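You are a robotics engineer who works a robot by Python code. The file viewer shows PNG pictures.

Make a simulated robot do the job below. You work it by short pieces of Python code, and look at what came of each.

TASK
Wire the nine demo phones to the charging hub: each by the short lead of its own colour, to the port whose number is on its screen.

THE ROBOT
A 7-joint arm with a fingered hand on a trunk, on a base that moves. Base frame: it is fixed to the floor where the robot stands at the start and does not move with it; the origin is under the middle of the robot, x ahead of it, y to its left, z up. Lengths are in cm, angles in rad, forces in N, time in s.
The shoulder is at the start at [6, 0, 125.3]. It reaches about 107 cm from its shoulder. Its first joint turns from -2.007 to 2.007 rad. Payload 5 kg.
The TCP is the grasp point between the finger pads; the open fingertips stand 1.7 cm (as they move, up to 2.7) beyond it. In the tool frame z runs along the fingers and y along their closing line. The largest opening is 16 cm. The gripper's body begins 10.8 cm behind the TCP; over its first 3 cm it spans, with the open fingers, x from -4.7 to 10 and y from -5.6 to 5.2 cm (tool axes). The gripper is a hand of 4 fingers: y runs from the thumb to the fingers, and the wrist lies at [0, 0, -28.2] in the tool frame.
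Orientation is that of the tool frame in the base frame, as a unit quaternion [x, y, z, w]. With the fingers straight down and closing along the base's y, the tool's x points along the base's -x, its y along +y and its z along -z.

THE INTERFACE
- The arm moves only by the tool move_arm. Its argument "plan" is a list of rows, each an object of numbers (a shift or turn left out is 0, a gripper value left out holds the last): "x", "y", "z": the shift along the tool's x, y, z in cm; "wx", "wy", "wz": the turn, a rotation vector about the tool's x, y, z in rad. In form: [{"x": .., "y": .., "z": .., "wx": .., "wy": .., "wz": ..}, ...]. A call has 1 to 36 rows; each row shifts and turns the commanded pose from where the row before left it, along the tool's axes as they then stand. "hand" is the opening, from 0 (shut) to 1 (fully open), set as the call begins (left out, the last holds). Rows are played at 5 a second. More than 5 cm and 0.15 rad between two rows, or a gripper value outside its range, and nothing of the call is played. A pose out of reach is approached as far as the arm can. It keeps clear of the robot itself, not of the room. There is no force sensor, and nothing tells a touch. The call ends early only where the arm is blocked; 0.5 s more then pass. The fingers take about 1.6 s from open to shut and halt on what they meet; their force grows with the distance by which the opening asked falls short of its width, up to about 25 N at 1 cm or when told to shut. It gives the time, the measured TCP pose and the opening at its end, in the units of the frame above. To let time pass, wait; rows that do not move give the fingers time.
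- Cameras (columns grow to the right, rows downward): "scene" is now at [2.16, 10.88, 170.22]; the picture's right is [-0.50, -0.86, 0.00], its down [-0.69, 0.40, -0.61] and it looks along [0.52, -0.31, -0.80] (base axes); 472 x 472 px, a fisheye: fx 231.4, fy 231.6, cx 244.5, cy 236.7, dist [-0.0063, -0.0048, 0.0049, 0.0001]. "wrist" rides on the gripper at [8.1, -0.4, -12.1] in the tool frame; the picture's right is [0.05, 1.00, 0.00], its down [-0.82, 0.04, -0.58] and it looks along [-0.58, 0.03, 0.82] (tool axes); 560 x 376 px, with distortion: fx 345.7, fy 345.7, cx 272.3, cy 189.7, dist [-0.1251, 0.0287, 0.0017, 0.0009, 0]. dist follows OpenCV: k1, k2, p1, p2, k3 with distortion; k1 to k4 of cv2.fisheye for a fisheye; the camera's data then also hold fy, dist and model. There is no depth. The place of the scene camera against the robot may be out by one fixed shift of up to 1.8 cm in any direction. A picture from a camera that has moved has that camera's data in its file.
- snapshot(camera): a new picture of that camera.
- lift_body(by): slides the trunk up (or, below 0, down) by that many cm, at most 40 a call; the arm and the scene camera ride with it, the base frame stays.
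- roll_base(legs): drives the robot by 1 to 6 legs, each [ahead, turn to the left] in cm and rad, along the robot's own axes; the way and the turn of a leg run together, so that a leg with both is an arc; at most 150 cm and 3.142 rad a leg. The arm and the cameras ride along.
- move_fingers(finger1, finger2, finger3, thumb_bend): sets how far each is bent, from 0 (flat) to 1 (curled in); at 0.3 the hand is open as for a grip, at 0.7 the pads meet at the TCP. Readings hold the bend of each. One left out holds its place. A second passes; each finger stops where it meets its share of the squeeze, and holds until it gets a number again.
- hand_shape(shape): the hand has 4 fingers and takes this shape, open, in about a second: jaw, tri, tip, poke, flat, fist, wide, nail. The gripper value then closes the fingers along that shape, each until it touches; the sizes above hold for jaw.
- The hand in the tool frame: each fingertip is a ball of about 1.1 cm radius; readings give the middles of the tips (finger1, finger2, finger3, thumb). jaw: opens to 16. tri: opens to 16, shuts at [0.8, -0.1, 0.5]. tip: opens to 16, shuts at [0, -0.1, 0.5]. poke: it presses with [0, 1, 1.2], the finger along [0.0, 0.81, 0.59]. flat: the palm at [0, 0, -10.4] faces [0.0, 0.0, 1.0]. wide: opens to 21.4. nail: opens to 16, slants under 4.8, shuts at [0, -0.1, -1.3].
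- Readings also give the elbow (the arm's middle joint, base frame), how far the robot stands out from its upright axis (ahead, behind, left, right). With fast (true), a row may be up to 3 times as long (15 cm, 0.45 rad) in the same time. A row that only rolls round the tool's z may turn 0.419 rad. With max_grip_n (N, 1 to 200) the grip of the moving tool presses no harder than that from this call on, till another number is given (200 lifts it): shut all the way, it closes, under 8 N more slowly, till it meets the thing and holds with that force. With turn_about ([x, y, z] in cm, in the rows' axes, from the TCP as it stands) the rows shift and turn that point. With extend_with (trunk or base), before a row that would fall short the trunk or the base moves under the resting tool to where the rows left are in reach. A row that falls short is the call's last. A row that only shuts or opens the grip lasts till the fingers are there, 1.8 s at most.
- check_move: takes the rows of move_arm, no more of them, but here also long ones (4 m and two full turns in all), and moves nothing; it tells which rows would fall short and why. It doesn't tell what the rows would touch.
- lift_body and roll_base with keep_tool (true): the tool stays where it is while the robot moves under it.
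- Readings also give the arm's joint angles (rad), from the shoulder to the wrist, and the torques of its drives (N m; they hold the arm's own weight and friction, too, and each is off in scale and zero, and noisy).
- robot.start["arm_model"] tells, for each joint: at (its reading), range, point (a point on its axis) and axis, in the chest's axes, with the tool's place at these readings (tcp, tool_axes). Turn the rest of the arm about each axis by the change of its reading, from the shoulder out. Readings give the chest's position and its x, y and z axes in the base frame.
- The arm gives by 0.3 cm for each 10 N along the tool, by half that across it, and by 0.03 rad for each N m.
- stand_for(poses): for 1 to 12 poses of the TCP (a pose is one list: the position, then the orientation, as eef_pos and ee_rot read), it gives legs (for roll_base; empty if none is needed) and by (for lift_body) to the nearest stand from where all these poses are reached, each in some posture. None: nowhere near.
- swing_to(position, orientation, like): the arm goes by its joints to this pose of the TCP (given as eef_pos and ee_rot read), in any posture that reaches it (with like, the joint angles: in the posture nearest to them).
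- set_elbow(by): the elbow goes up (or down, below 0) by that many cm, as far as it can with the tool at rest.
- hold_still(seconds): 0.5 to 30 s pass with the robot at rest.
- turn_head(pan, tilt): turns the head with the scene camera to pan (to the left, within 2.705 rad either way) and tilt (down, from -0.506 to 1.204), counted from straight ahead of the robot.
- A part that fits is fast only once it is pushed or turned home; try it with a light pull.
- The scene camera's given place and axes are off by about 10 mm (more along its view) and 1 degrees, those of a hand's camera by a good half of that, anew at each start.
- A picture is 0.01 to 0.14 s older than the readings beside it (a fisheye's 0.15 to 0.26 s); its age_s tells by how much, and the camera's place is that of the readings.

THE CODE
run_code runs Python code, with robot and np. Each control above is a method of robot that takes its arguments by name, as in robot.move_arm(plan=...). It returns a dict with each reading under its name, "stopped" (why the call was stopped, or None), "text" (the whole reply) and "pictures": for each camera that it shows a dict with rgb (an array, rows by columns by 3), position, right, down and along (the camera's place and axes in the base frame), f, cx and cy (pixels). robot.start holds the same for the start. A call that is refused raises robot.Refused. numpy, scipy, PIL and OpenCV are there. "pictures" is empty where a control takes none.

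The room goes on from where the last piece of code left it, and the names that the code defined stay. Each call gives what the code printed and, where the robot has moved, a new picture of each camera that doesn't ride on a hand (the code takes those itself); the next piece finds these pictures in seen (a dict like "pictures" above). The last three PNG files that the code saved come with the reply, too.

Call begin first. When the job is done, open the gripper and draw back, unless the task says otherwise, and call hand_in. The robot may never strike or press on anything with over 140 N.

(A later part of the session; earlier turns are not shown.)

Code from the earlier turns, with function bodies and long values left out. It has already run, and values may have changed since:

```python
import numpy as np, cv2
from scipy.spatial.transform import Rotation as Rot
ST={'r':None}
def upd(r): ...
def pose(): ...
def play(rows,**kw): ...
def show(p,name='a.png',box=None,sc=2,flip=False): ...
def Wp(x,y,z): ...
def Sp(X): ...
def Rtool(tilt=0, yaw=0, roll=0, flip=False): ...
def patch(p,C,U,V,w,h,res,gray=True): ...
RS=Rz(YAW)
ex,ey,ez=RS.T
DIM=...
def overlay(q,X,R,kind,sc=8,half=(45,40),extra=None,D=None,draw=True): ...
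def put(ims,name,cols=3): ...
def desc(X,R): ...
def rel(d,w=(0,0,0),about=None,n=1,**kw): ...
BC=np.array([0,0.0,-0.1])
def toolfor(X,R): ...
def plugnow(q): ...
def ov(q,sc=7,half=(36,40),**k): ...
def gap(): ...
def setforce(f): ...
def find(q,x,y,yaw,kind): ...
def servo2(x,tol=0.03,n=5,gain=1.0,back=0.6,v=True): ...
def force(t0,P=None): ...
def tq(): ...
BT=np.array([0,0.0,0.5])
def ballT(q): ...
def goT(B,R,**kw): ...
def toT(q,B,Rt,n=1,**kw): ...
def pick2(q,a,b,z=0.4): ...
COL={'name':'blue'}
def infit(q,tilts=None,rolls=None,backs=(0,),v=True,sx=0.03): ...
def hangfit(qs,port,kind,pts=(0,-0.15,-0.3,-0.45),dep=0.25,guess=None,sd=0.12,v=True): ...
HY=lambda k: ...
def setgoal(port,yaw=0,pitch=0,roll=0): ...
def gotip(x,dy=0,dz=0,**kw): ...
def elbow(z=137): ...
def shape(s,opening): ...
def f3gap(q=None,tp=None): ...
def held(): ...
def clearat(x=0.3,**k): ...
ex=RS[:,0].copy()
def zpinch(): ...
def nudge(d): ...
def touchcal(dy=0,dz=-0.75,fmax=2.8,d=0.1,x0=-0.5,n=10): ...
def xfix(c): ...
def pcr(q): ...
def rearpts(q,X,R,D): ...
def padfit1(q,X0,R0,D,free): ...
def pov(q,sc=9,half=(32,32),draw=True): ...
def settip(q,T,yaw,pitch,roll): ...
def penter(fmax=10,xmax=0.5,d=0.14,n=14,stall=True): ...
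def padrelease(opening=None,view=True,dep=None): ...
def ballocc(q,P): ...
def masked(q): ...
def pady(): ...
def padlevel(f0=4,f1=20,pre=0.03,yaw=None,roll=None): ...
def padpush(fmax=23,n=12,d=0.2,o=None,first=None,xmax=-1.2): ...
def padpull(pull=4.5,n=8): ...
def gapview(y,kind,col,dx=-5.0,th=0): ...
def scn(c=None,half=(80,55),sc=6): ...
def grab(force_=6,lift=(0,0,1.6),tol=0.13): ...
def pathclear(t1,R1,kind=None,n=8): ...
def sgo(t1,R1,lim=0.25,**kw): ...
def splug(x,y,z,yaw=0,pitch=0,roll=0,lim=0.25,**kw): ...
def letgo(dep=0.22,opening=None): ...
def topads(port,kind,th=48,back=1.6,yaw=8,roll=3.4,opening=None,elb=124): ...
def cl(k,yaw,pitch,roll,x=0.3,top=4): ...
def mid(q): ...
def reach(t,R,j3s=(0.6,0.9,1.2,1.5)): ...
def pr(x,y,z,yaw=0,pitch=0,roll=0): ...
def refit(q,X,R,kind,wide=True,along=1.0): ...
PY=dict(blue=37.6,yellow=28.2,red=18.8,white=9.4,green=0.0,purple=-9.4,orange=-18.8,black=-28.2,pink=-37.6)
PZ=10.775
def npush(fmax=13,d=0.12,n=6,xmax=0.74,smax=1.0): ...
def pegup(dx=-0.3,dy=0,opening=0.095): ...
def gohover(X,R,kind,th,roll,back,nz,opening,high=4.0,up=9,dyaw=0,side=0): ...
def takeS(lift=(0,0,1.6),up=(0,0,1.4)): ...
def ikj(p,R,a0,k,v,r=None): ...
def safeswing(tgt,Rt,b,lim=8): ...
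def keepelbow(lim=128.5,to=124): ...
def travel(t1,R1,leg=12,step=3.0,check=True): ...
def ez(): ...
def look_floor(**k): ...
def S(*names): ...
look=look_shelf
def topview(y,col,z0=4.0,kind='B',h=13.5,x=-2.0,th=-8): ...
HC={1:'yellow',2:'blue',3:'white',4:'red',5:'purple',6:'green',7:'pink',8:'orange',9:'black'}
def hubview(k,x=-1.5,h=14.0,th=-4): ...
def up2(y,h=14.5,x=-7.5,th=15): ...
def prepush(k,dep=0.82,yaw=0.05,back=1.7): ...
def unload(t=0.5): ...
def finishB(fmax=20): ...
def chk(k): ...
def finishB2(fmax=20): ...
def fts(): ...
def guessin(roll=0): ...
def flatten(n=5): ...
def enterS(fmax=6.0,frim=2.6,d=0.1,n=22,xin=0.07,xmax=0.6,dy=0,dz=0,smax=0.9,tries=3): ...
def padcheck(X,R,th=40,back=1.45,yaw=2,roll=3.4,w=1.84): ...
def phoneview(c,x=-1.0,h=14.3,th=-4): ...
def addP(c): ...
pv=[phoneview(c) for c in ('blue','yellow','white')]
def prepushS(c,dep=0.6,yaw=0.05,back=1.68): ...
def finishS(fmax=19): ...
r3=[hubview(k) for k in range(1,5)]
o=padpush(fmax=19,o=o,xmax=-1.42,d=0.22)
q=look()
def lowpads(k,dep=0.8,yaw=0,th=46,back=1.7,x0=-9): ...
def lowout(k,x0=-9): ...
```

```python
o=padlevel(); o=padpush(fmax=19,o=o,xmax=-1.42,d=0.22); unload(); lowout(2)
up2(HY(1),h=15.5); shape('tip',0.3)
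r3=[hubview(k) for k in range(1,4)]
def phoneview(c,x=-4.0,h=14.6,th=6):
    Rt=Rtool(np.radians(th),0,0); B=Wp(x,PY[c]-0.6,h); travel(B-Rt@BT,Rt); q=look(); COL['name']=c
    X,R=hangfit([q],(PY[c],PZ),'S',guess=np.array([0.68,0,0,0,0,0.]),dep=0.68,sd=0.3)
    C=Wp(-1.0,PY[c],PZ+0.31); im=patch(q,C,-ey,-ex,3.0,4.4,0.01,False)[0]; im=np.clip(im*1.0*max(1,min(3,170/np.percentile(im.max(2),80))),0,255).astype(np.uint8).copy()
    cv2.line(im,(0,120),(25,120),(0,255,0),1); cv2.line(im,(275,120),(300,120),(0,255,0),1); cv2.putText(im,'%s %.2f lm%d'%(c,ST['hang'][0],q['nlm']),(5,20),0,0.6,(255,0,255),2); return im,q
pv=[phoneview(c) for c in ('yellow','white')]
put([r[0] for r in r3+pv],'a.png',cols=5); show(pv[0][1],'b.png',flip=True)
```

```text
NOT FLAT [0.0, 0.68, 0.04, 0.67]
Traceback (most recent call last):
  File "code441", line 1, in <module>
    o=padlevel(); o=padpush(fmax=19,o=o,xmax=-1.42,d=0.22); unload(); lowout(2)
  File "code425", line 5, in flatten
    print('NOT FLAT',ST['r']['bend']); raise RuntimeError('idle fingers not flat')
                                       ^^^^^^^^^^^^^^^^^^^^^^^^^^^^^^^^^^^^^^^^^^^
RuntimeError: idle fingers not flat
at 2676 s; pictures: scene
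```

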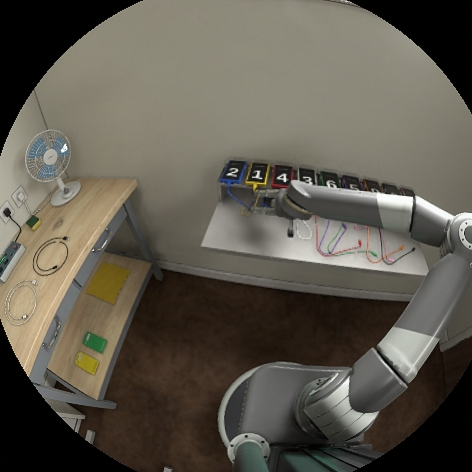

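```python
def flatten(n=5):
    for i in range(9):
        upd(robot.move_fingers(finger1=0.0,finger3=0.0)); m=max(ST['r']['bend'][0],ST['r']['bend'][2])
        if m<0.04 or (i>=2 and m<0.07): return
    print('NOT FLAT',ST['r']['bend']); raise RuntimeError('idle fingers not flat')
q=look(); print(Sp(ballT(q)[0]),force(ST['t0']).round(1),ST['r']['fingertips']); show(q,'c.png',flip=True)
o=padpush(fmax=19,xmax=-1.42,d=0.22); unload(); lowout(2)
up2(HY(1),h=15.5); shape('tip',0.3)
r3=[hubview(k) for k in range(1,4)]
def phoneview(c,x=-4.0,h=14.6,th=6):
    Rt=Rtool(np.radians(th),0,0); B=Wp(x,PY[c]-0.6,h); travel(B-Rt@BT,Rt); q=look(); COL['name']=c
    X,R=hangfit([q],(PY[c],PZ),'S',guess=np.array([0.68,0,0,0,0,0.]),dep=0.68,sd=0.3)
    C=Wp(-1.0,PY[c],PZ+0.31); im=patch(q,C,-ey,-ex,3.0,4.4,0.01,False)[0]; im=np.clip(im*1.0*max(1,min(3,170/np.percentile(im.max(2),80))),0,255).astype(np.uint8).copy()
    cv2.line(im,(0,120),(25,120),(0,255,0),1); cv2.line(im,(275,120),(300,120),(0,255,0),1); cv2.putText(im,'%s %.2f lm%d'%(c,ST['hang'][0],q['nlm']),(5,20),0,0.6,(255,0,255),2); return im,q
pv=[phoneview(c) for c in ('yellow','white')]
put([r[0] for r in r3+pv],'a.png',cols=5); show(pv[0][1],'b.png',flip=True)
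```

```text
[-1.753 15.72   4.004] [-0.6  3.3  1.5] [[2.97, 12.57, -1.62], [-0.05, 1.53, 0.63], [-3.0, 12.14, -1.11], [0.05, -1.85, 0.39]]
 push lm 5 [-1.72  15.725  3.965] F [2.4 3.6 2.3] slip [ 0.2 -0.1  1. ] f3 0.94
 push lm 5 [-1.69  15.708  3.987] F [8.6 4.1 0.7] slip [ 0.5 -0.2  1. ] f3 0.92
 push lm 5 [-1.641 15.717  3.954] F [13.4  5.1  0.4] slip [ 0.2 -0.4  1. ] f3 0.88
 push lm 5 [-1.572 15.711  3.993] F [18.   6.2  1.6] slip [-0.3 -0.4  1. ] f3 0.82
 push lm 5 [-1.502 15.688  3.968] F [22.5  7.1  0.1] slip [-0.9 -0.5  1. ] f3 0.78
 unload [1.3 0.5 0.3]
hang depth 0.90 pos [-0.01  20.798  4.013] yaw 0.1 pitch(down+) 6.9 roll 0.8 4.78
hang depth 0.90 pos [-0.008 15.598  4.014] yaw 0.6 pitch(down+) 7.5 roll 1.7 5.27
hang depth 0.93 pos [ 0.024 10.406  4.007] yaw -0.0 pitch(down+) 4.6 roll 1.0 7.05
hang depth 0.73 pos [ 0.01  28.223 10.787] yaw -4.1 pitch(down+) 6.7 roll -0.3 2.84
hang depth 0.71 pos [-0.014  9.423 10.772] yaw -4.6 pitch(down+) -2.9 roll -0.4 8.46
at 2694 s; pictures: scene, c.png, a.png, b.png
```

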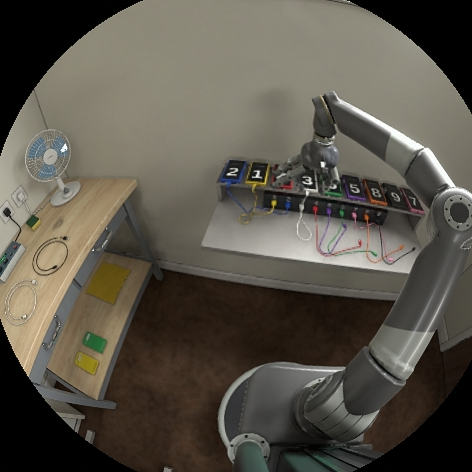

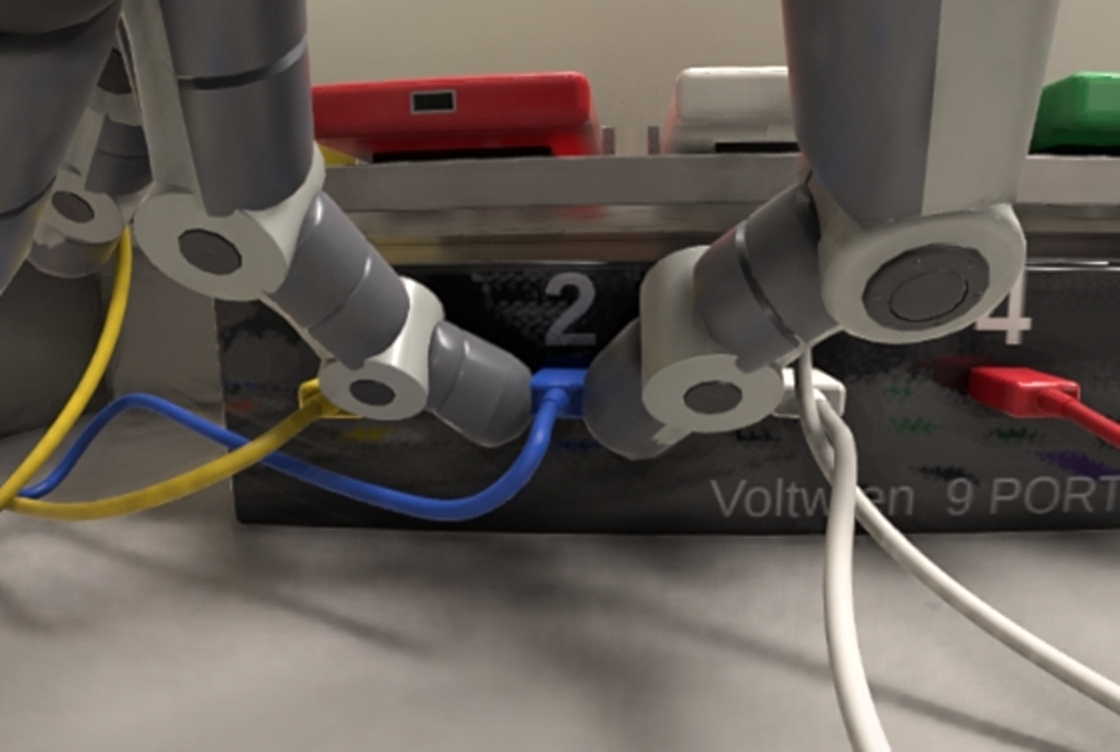

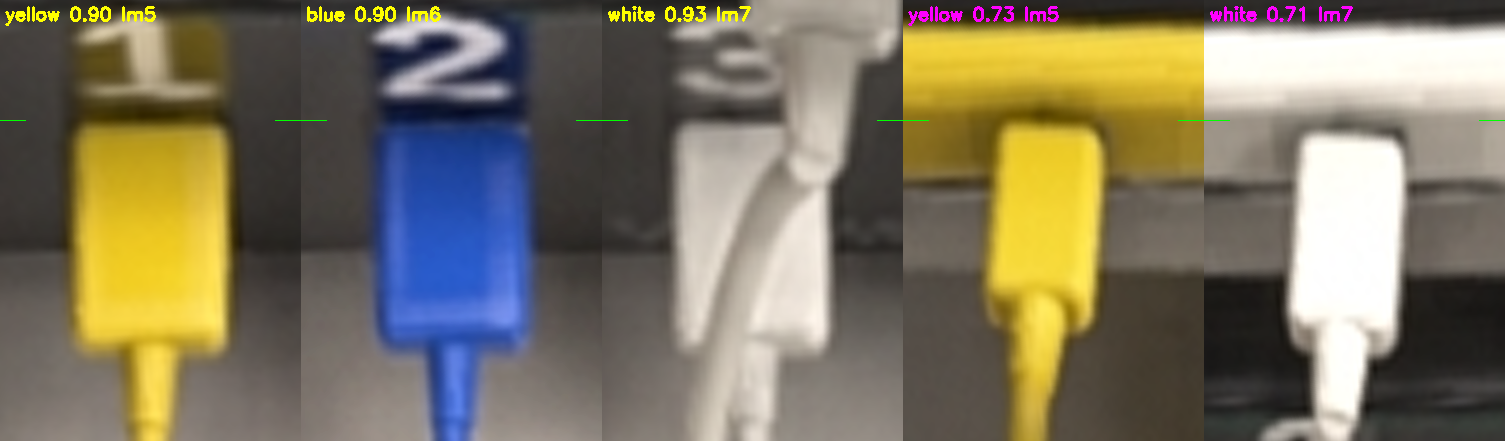

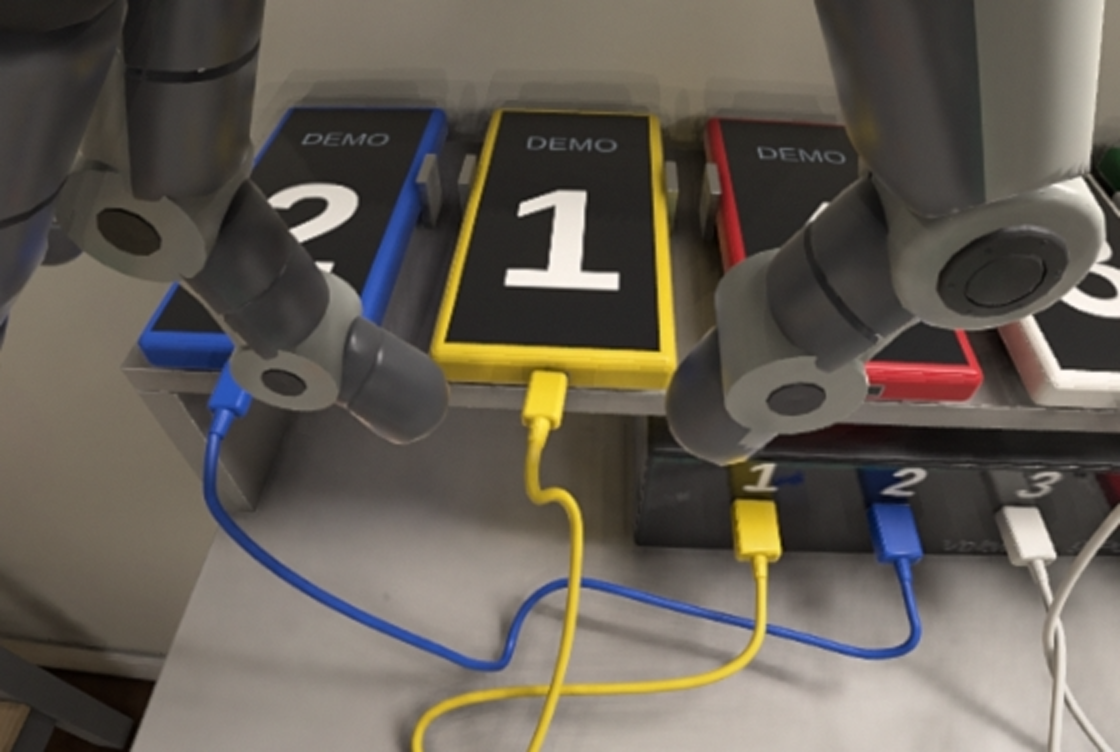

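```python
COL['name']='red'; Rt=Rtool(np.radians(5),0,0); travel(Wp(-11,-2,16)-Rt@BC,Rt); shape('nail',0.095); travel(Wp(-12.5,-11,8.5)-Rt@BC,Rt); q=look(); show(q,'b.png',flip=True)
X,R=find(q,-11.2,-12.4,-3,'S'); put([overlay(q,X,R,'S',7,(40,40))],'a.png')
```

```text
found pos [-11.024 -12.569   0.296] yaw -1.4 pitch(down+) 2.1 roll 0.0 2.66
at 2702 s; pictures: scene, b.png, a.png
```

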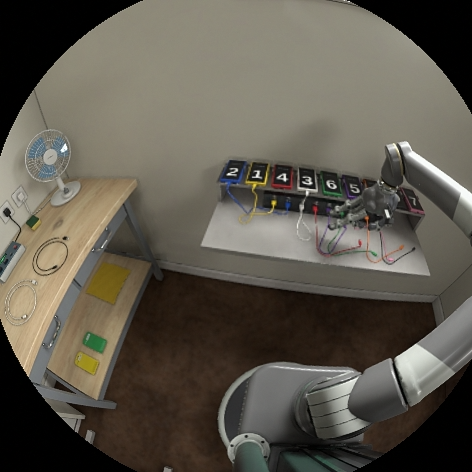

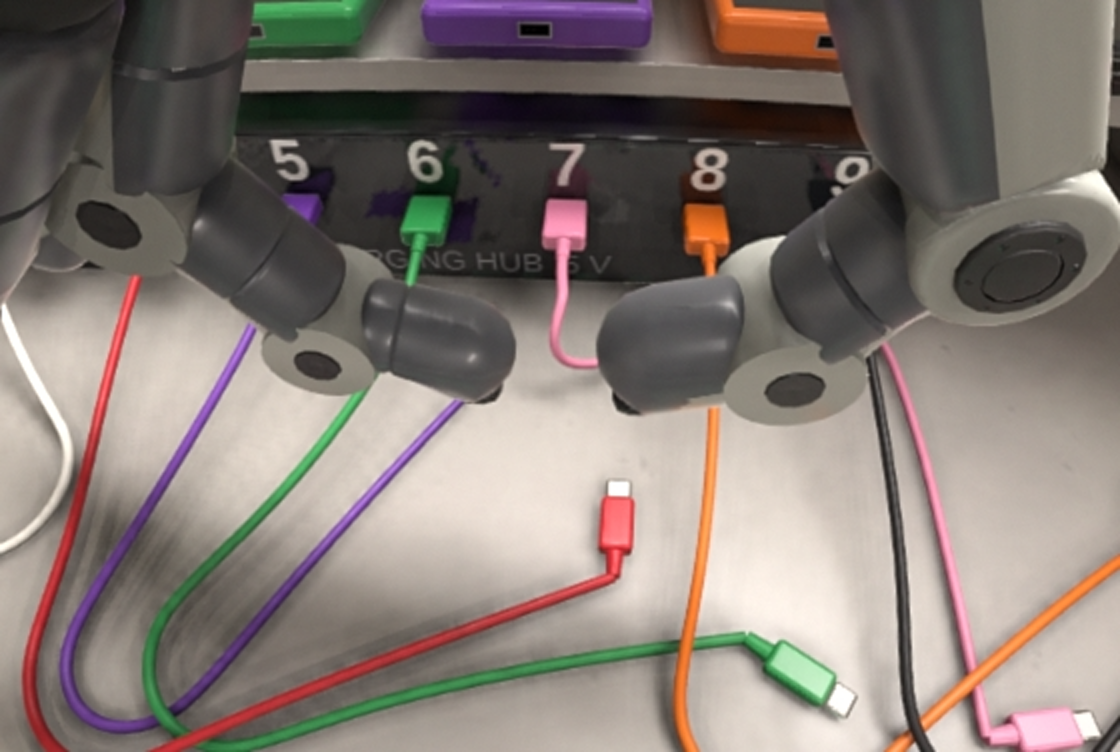

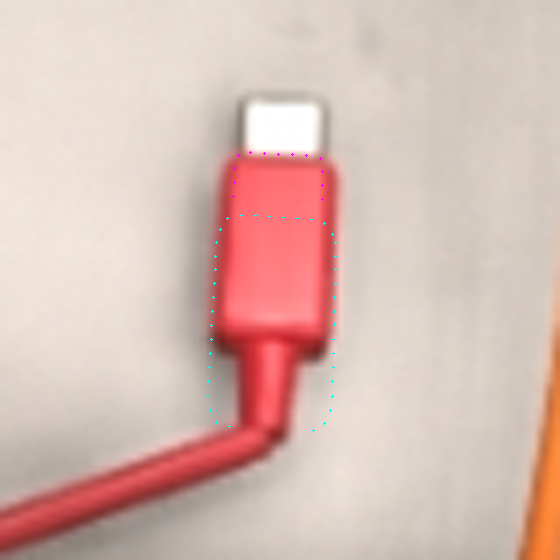

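```python
x,y,yaw=pick2(q,(616,553),(618,497),z=0.55); X,R=find(q,x,y,yaw,'S')
X,R=gohover(X,R,'S',8,1.2,1.35,0.24,0.09,side=0.1)
```

```text
found pos [-10.44  -12.626   0.308] yaw -3.6 pitch(down+) 8.2 roll -0.3 8.46
[[(0.37, 'f1', 'shelf'), (0.85, 'th', 'shelf')], [(2.83, 'f3', 'H5c'), (4.16, 'f3', 'H5r')]]
[1.271, 0.901, 1.569, 1.714, -1.433, 1.607, -1.543]
far  pos [-10.394 -12.596   0.297] yaw -2.4 pitch(down+) 2.0 roll -0.1 8.03
near pos [-10.418 -12.6     0.289] yaw -2.7 pitch(down+) 1.5 roll 0.1 7.67
hover lm 3 N [-11.596 -12.475   0.967] tq [-19.84, 10.92, -6.07, 0.04, -0.24, -0.12] f2 [1.82, -1.19] th [-2.01, -1.36] idle [12.47, -1.46] [12.32, -1.33] w 1.5
at 2705 s; pictures: scene, a.png, b.png
```

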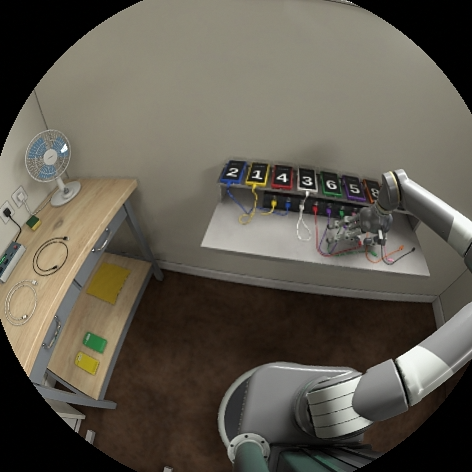

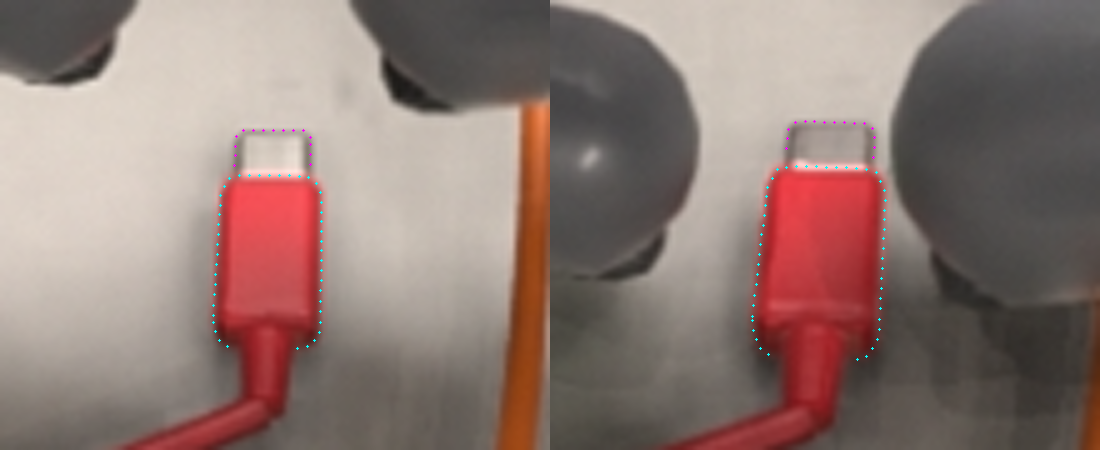

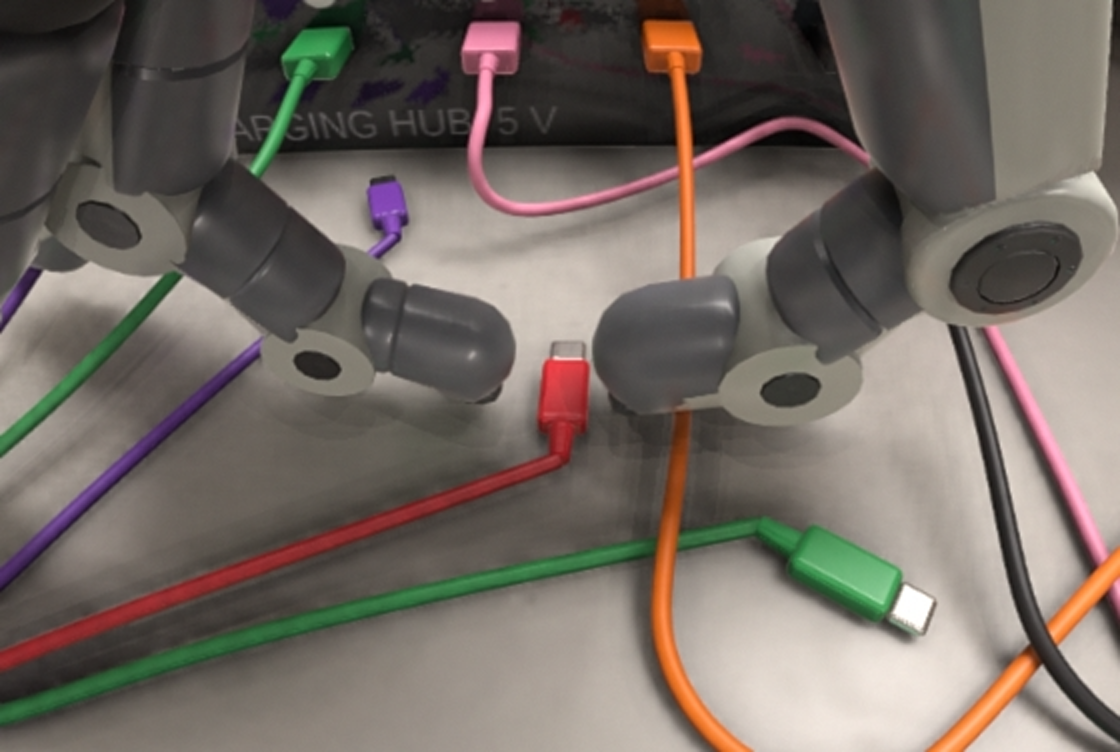

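```python
def takeS(lift=(0,0,1.6),up=(0,0,1.4)):
    grab(6,lift=lift,tol=0.15)
    if held():
        rel(up,n=2); setforce(10); setforce(14); setforce(18); flatten(); guessin(1); q=look(); print(fts()); infit(q); infit(q); print('zp',zpinch())
        put([ov(q,sc=9,half=(30,32)),ov(q,sc=9,half=(30,32),draw=False)],'a.png'); show(q,'b.png',flip=True); return q
def inroll(): return Rot.from_matrix(np.diag([-1.,1,-1])@ST['G']['Rr']).as_euler('YZX',degrees=True)[2]
q=takeS()
```

```text
down lm 3 N [-11.827 -12.464   0.339] err(plug axes) [ 0.05  0.05 -0.1 ] F [-0.4  0.3 -0.7]
width 0.13 0.11 held True
f2 [1.17, -1.03] th [-1.55, -1.31] gap 0.42
  infit in tool [-1.378 -0.025  0.163] tilt 10.3 yaw 0.7 roll -0.1 5.55 reg 0.95
  infit in tool [-1.383 -0.025  0.17 ] tilt 10.3 yaw 0.7 roll -0.1 5.56 reg 0.95
zp -0.08134158639502279
at 2712 s; pictures: scene, c.png, a.png, b.png
```

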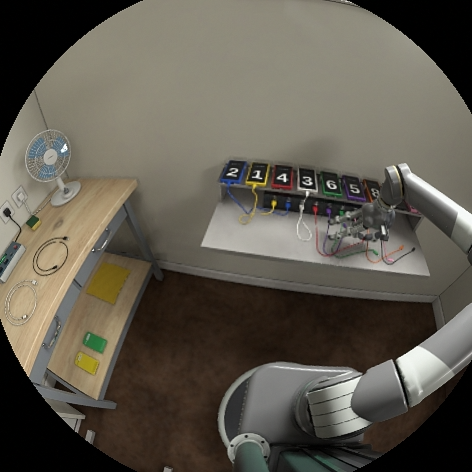

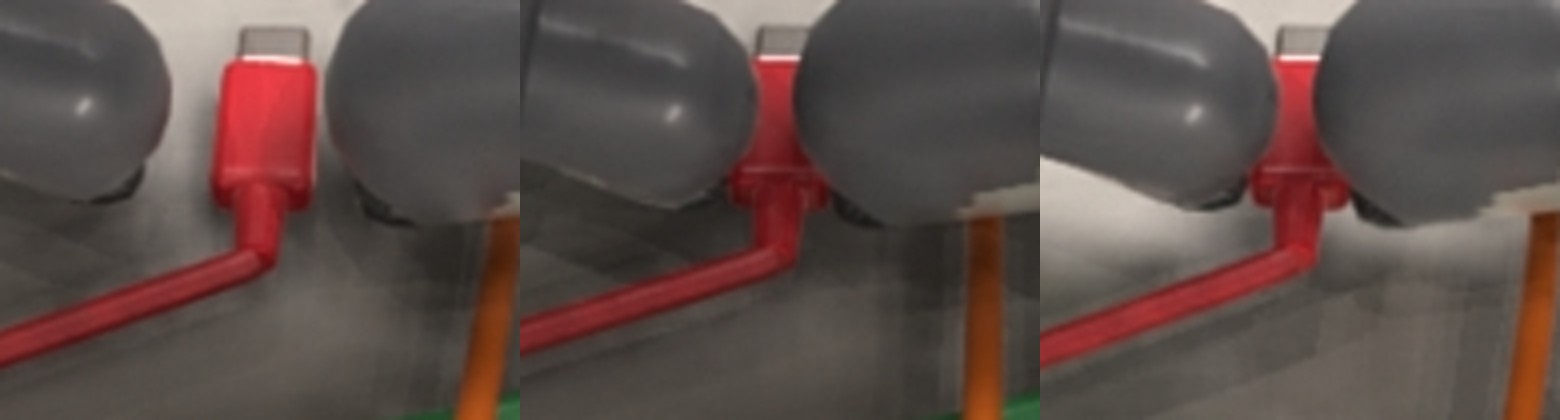

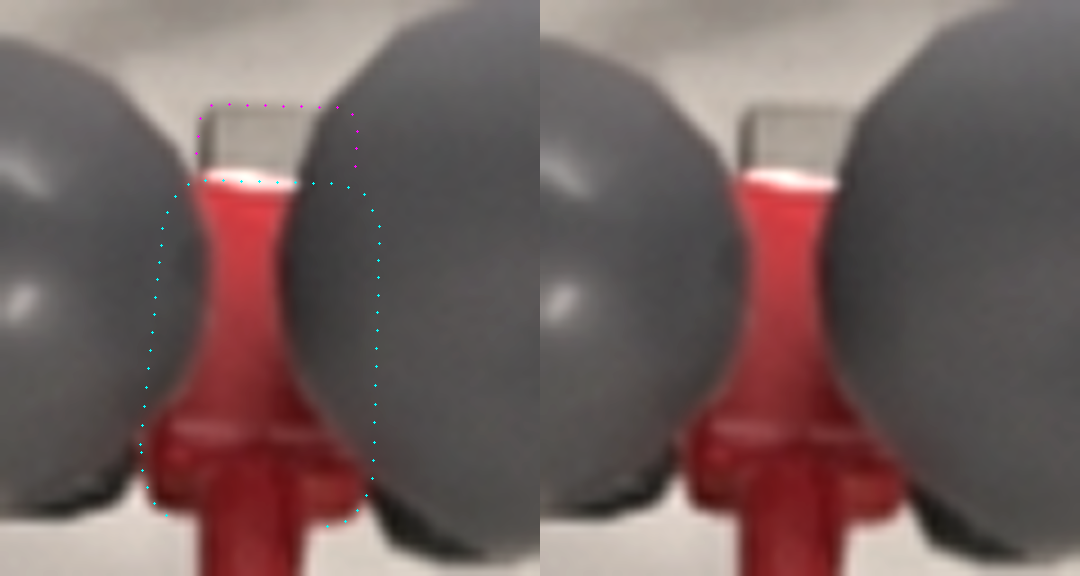

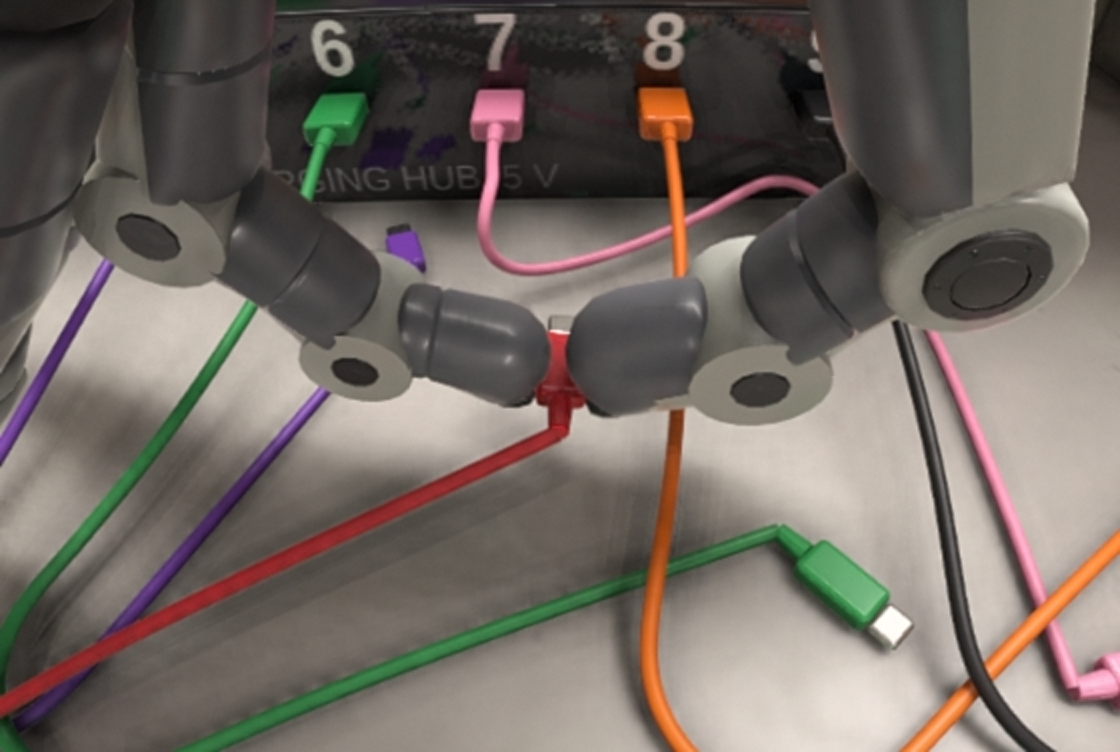

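```python
def atport(c,yaw=1.5,pitch=-3,dro=1.0):
    ro=inroll()+dro; setgoal((PY[c],PZ),yaw,pitch,ro); print('roll',round(ro,1),clearat(0.25)[:4])
    R=ST['G']['Rg']; X=Wp(-2.5,PY[c],PZ+0.3)-R[:,0]*DIM['S']['l']; sgo(*toolfor(X,R),step=2); q=look(); infit(q); print(q['nlm'],desc(*plugnow(q)),fts(),f3gap(q),ST['r']['joint angles'])
    put([ov(q,sc=9,half=(30,36)),ov(q,sc=9,half=(30,36),draw=False)],'a.png'); show(q,'b.png',flip=True); return q
splug(-11,-10,12,0,-3,1,step=2.5); travel(*pr(-10,4,20,0,-3,1),step=2.5); travel(*pr(-9,18.8,17,0,-3,1),step=2.5); splug(-5.5,18.8,13,1,-3,1,step=2)
q=atport('red')
```

```text
roll 0.9 [(0.36, 'f3', 'phones'), (0.98, 'thtip', 'phones'), (1.12, 'f2tip', 'phones'), (1.23, 'th', 'phones')]
  infit in tool [-1.39  -0.022  0.158] tilt 9.5 yaw 1.1 roll -0.2 3.59 reg 0.94
5 pos [-3.071 18.673 10.954] yaw 1.7 pitch(down+) -3.8 roll 1.2 f2 [1.17, -1.03] th [-1.55, -1.31] gap 0.42 1.77 [0.539, 0.864, 1.4, 1.492, -1.484, 1.581, -1.145]
at 2721 s; pictures: scene, a.png, b.png
```

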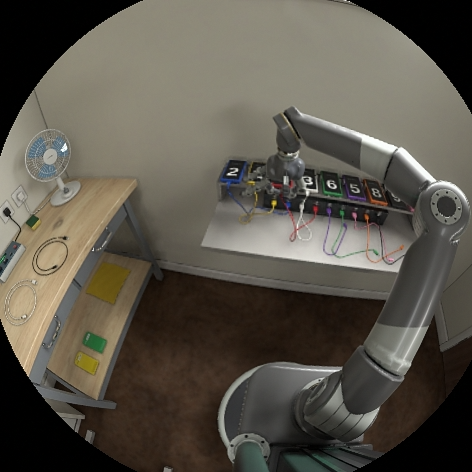

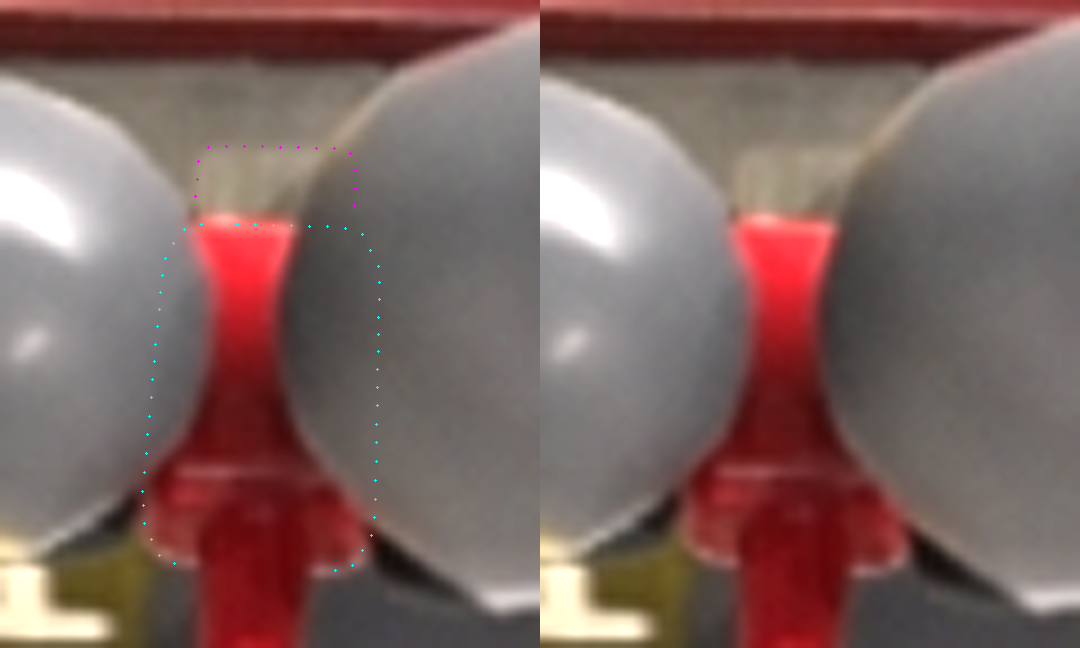

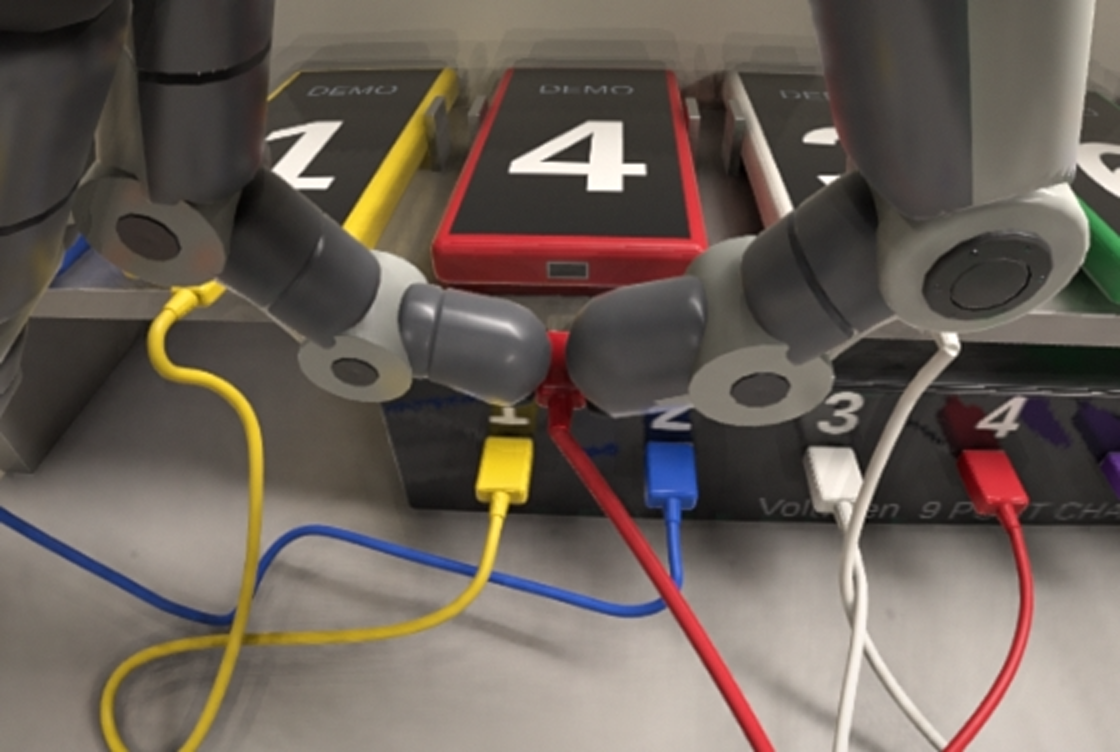

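```python
def aimenter(by=-0.02,cal=True,**k):
    G=ST['G']
    if cal: c=touchcal(dy=-1.15,dz=0,fmax=2.2); xfix(c)
    gotip(-0.9); P0=G['port']; G['port']=(P0[0]+by,P0[1]); q=servo2(-0.28,tol=.035,n=6); G['port']=P0
    return enterS(**dict(dict(frim=4.5,dy=by*0.5,tries=2,fmax=6.0),**k))
r_=aimenter()
```

```text
touch lm 9 tip [-0.329 17.779 10.834] corner -0.312 F [-0.1 -0.1  0.3] f3 0.58
 touch lm 11 tip [-0.231 17.811 10.823] corner -0.215 F [-0.1 -0.2  0.3] f3 0.56
 touch lm 10 tip [-0.119 17.703 10.815] corner -0.101 F [-0.2  0.2  0.4] f3 0.57
 touch lm 10 tip [-0.09  17.718 10.888] corner -0.073 F [-0.5 -0.2  1. ] f3 0.64
 touch lm 10 tip [ 0.024 17.78  10.878] corner 0.041 F [2.6 0.5 0.9] f3 0.64
 touch lm 10 tip [ 0.029 17.783 10.882] corner 0.046 F [3.4 0.9 0.2] f3 0.64
  xfix in tool [-1.353 -0.024  0.113] tilt 9.5 yaw 1.1 roll -0.2 zp -0.11
  servo 0 lm 11 tip [-0.821 18.859 10.834] rot [ 0.  -0.1 -0.2]
  servo 1 lm 12 tip [-0.29  18.7   10.755] rot [-0.1 -0.1  0.2]
  servo 2 lm 12 tip [-0.303 18.911 10.779] rot [-0.  -0.2  0.2]
  servo 3 lm 12 tip [-0.381 18.663 10.801] rot [-0.  -0.1  0.3]
  servo 4 lm 11 tip [-0.179 18.811 10.767] rot [-0.1 -0.2  0.2]
 enter lm 11 tip [-0.1   18.832 10.794] F [ 0.3  0.4 -0.7] slip [0.  0.1 1. ] f3 0.51 gap 0.42
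 enter lm 11 tip [-0.034 18.797 10.789] F [ 1.1 -0.4 -0.1] slip [0.1 0.  1. ] f3 0.5 gap 0.42
 enter lm 11 tip [ 0.006 18.804 10.795] F [ 2.2  0.5 -0. ] slip [ 0. -0.  1.] f3 0.51 gap 0.42
 enter lm 11 tip [ 0.027 18.795 10.801] F [ 2.8 -0.7 -0.1] slip [ 0.1 -0.   1. ] f3 0.52 gap 0.42
 enter lm 11 tip [ 0.093 18.798 10.788] F [ 4.5 -0.1  0.3] slip [ 0.1 -0.   1. ] f3 0.5 gap 0.42
 enter lm 11 tip [ 0.136 18.813 10.762] F [ 7.3  1.  -0.9] slip [ 0.1 -0.   1. ] f3 0.47 gap 0.42
in
at 2734 s; pictures: scene, a.png, b.png
```

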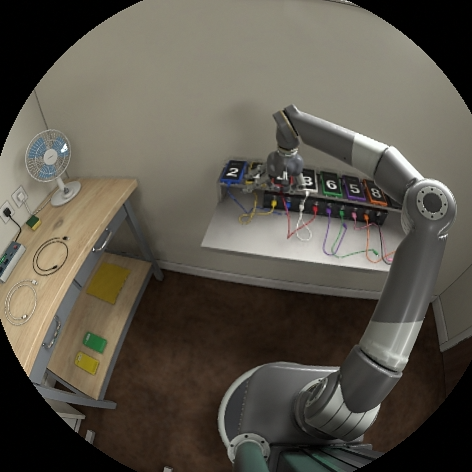

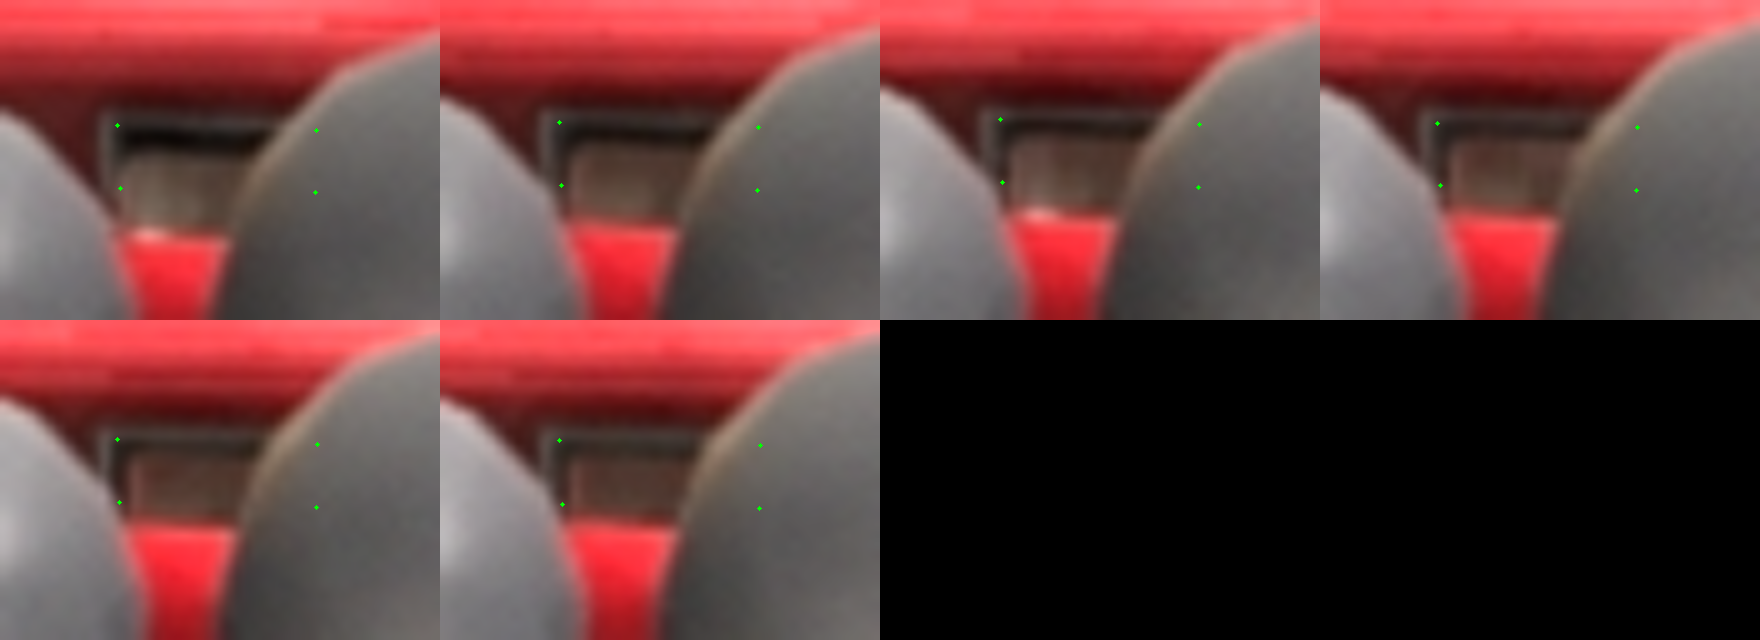

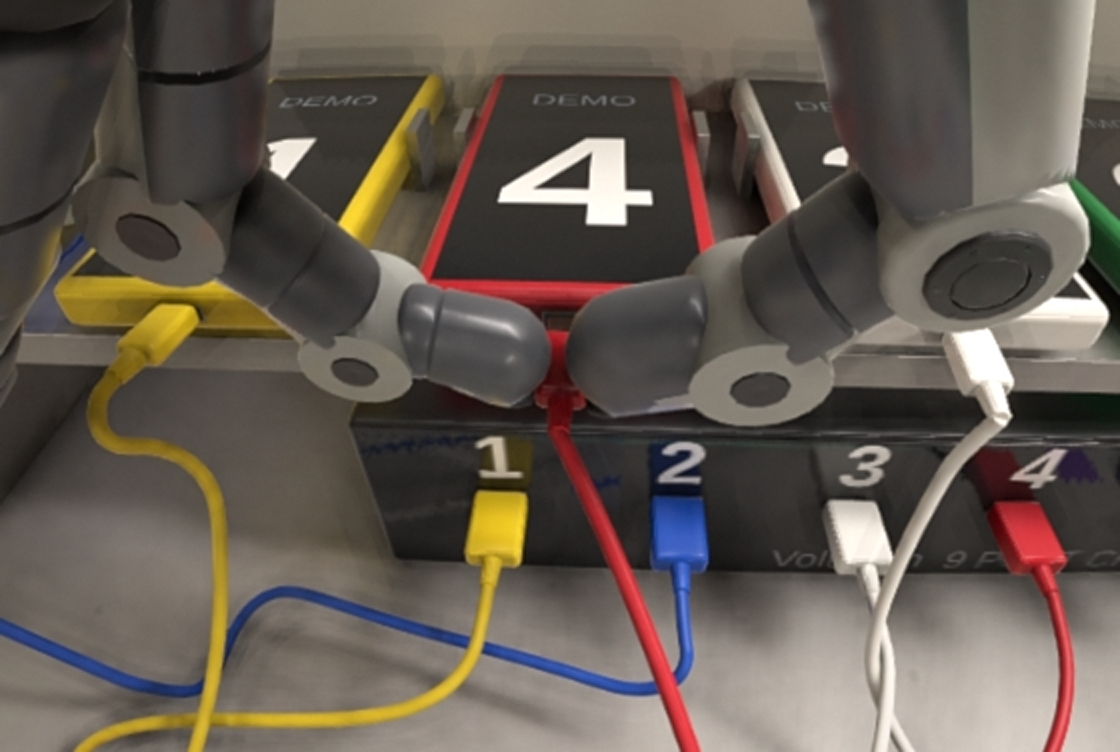

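```python
q=nudge((0.05,0,0)); print(gap())
X,R=letgo(0.17); print(padcheck(X,R,back=1.62))
```

```text
nudge (0.05, 0, 0) lm 11 tip [ 0.128 18.811 10.785] F [7.6 1.  0.8] slip [0.1 0.  1. ] f3 0.5
0.42
hang depth 0.19 pos [-0.526 18.768 10.722] yaw 1.6 pitch(down+) -5.2 roll 1.0 3.17
[[(0.93, 'thtip', 'phones'), (1.09, 'f2tip', 'phones')], [(1.7, 'thtip', 'phones'), (1.86, 'f2tip', 'phones')], [(3.93, 'thtip', 'phones'), (4.14, 'f2tip', 'phones')]]
at 2737 s; pictures: scene, a.png, b.png
```

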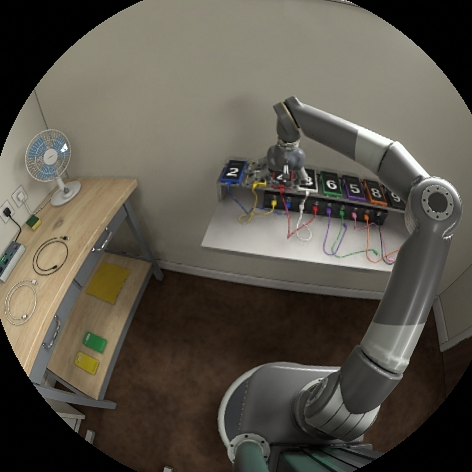

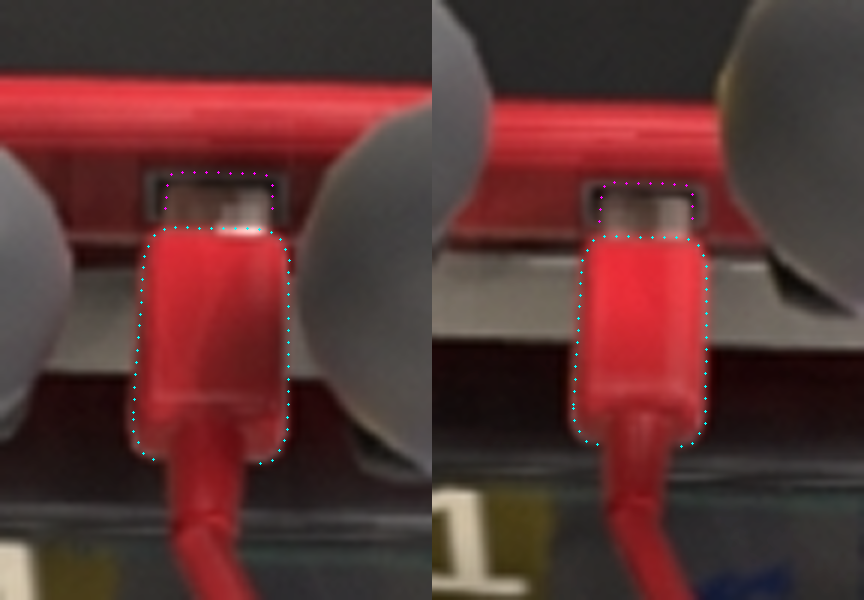

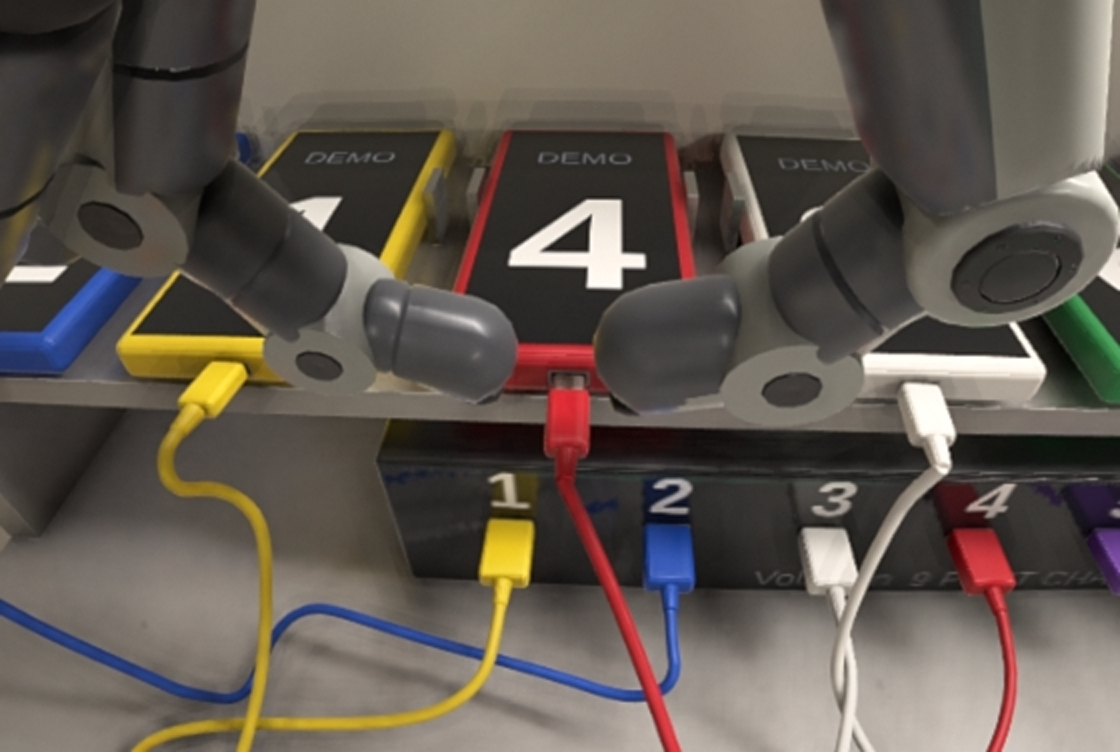

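```python
topads((PY['red'],PZ),'S',th=40,back=1.64,yaw=2,roll=3.4,elb=126)
```

```text
hang depth 0.19 pos [-0.525 18.763 10.733] yaw 1.9 pitch(down+) -4.0 roll 0.9 3.12
[(0.95, 'thtip', 'phones'), (1.12, 'f2tip', 'phones'), (1.75, 'thtip', 'upper'), (1.95, 'f2tip', 'upper')]
pads at [-2.273 18.724 10.663] err [ 0.11 -0.04 -0.05] lm 10 F [-0.7 -0.3  0.7] [0.75, 0.794, 1.497, 1.908, -1.829, 1.11, -0.532]
at 2746 s; pictures: scene, a.png, b.png
```

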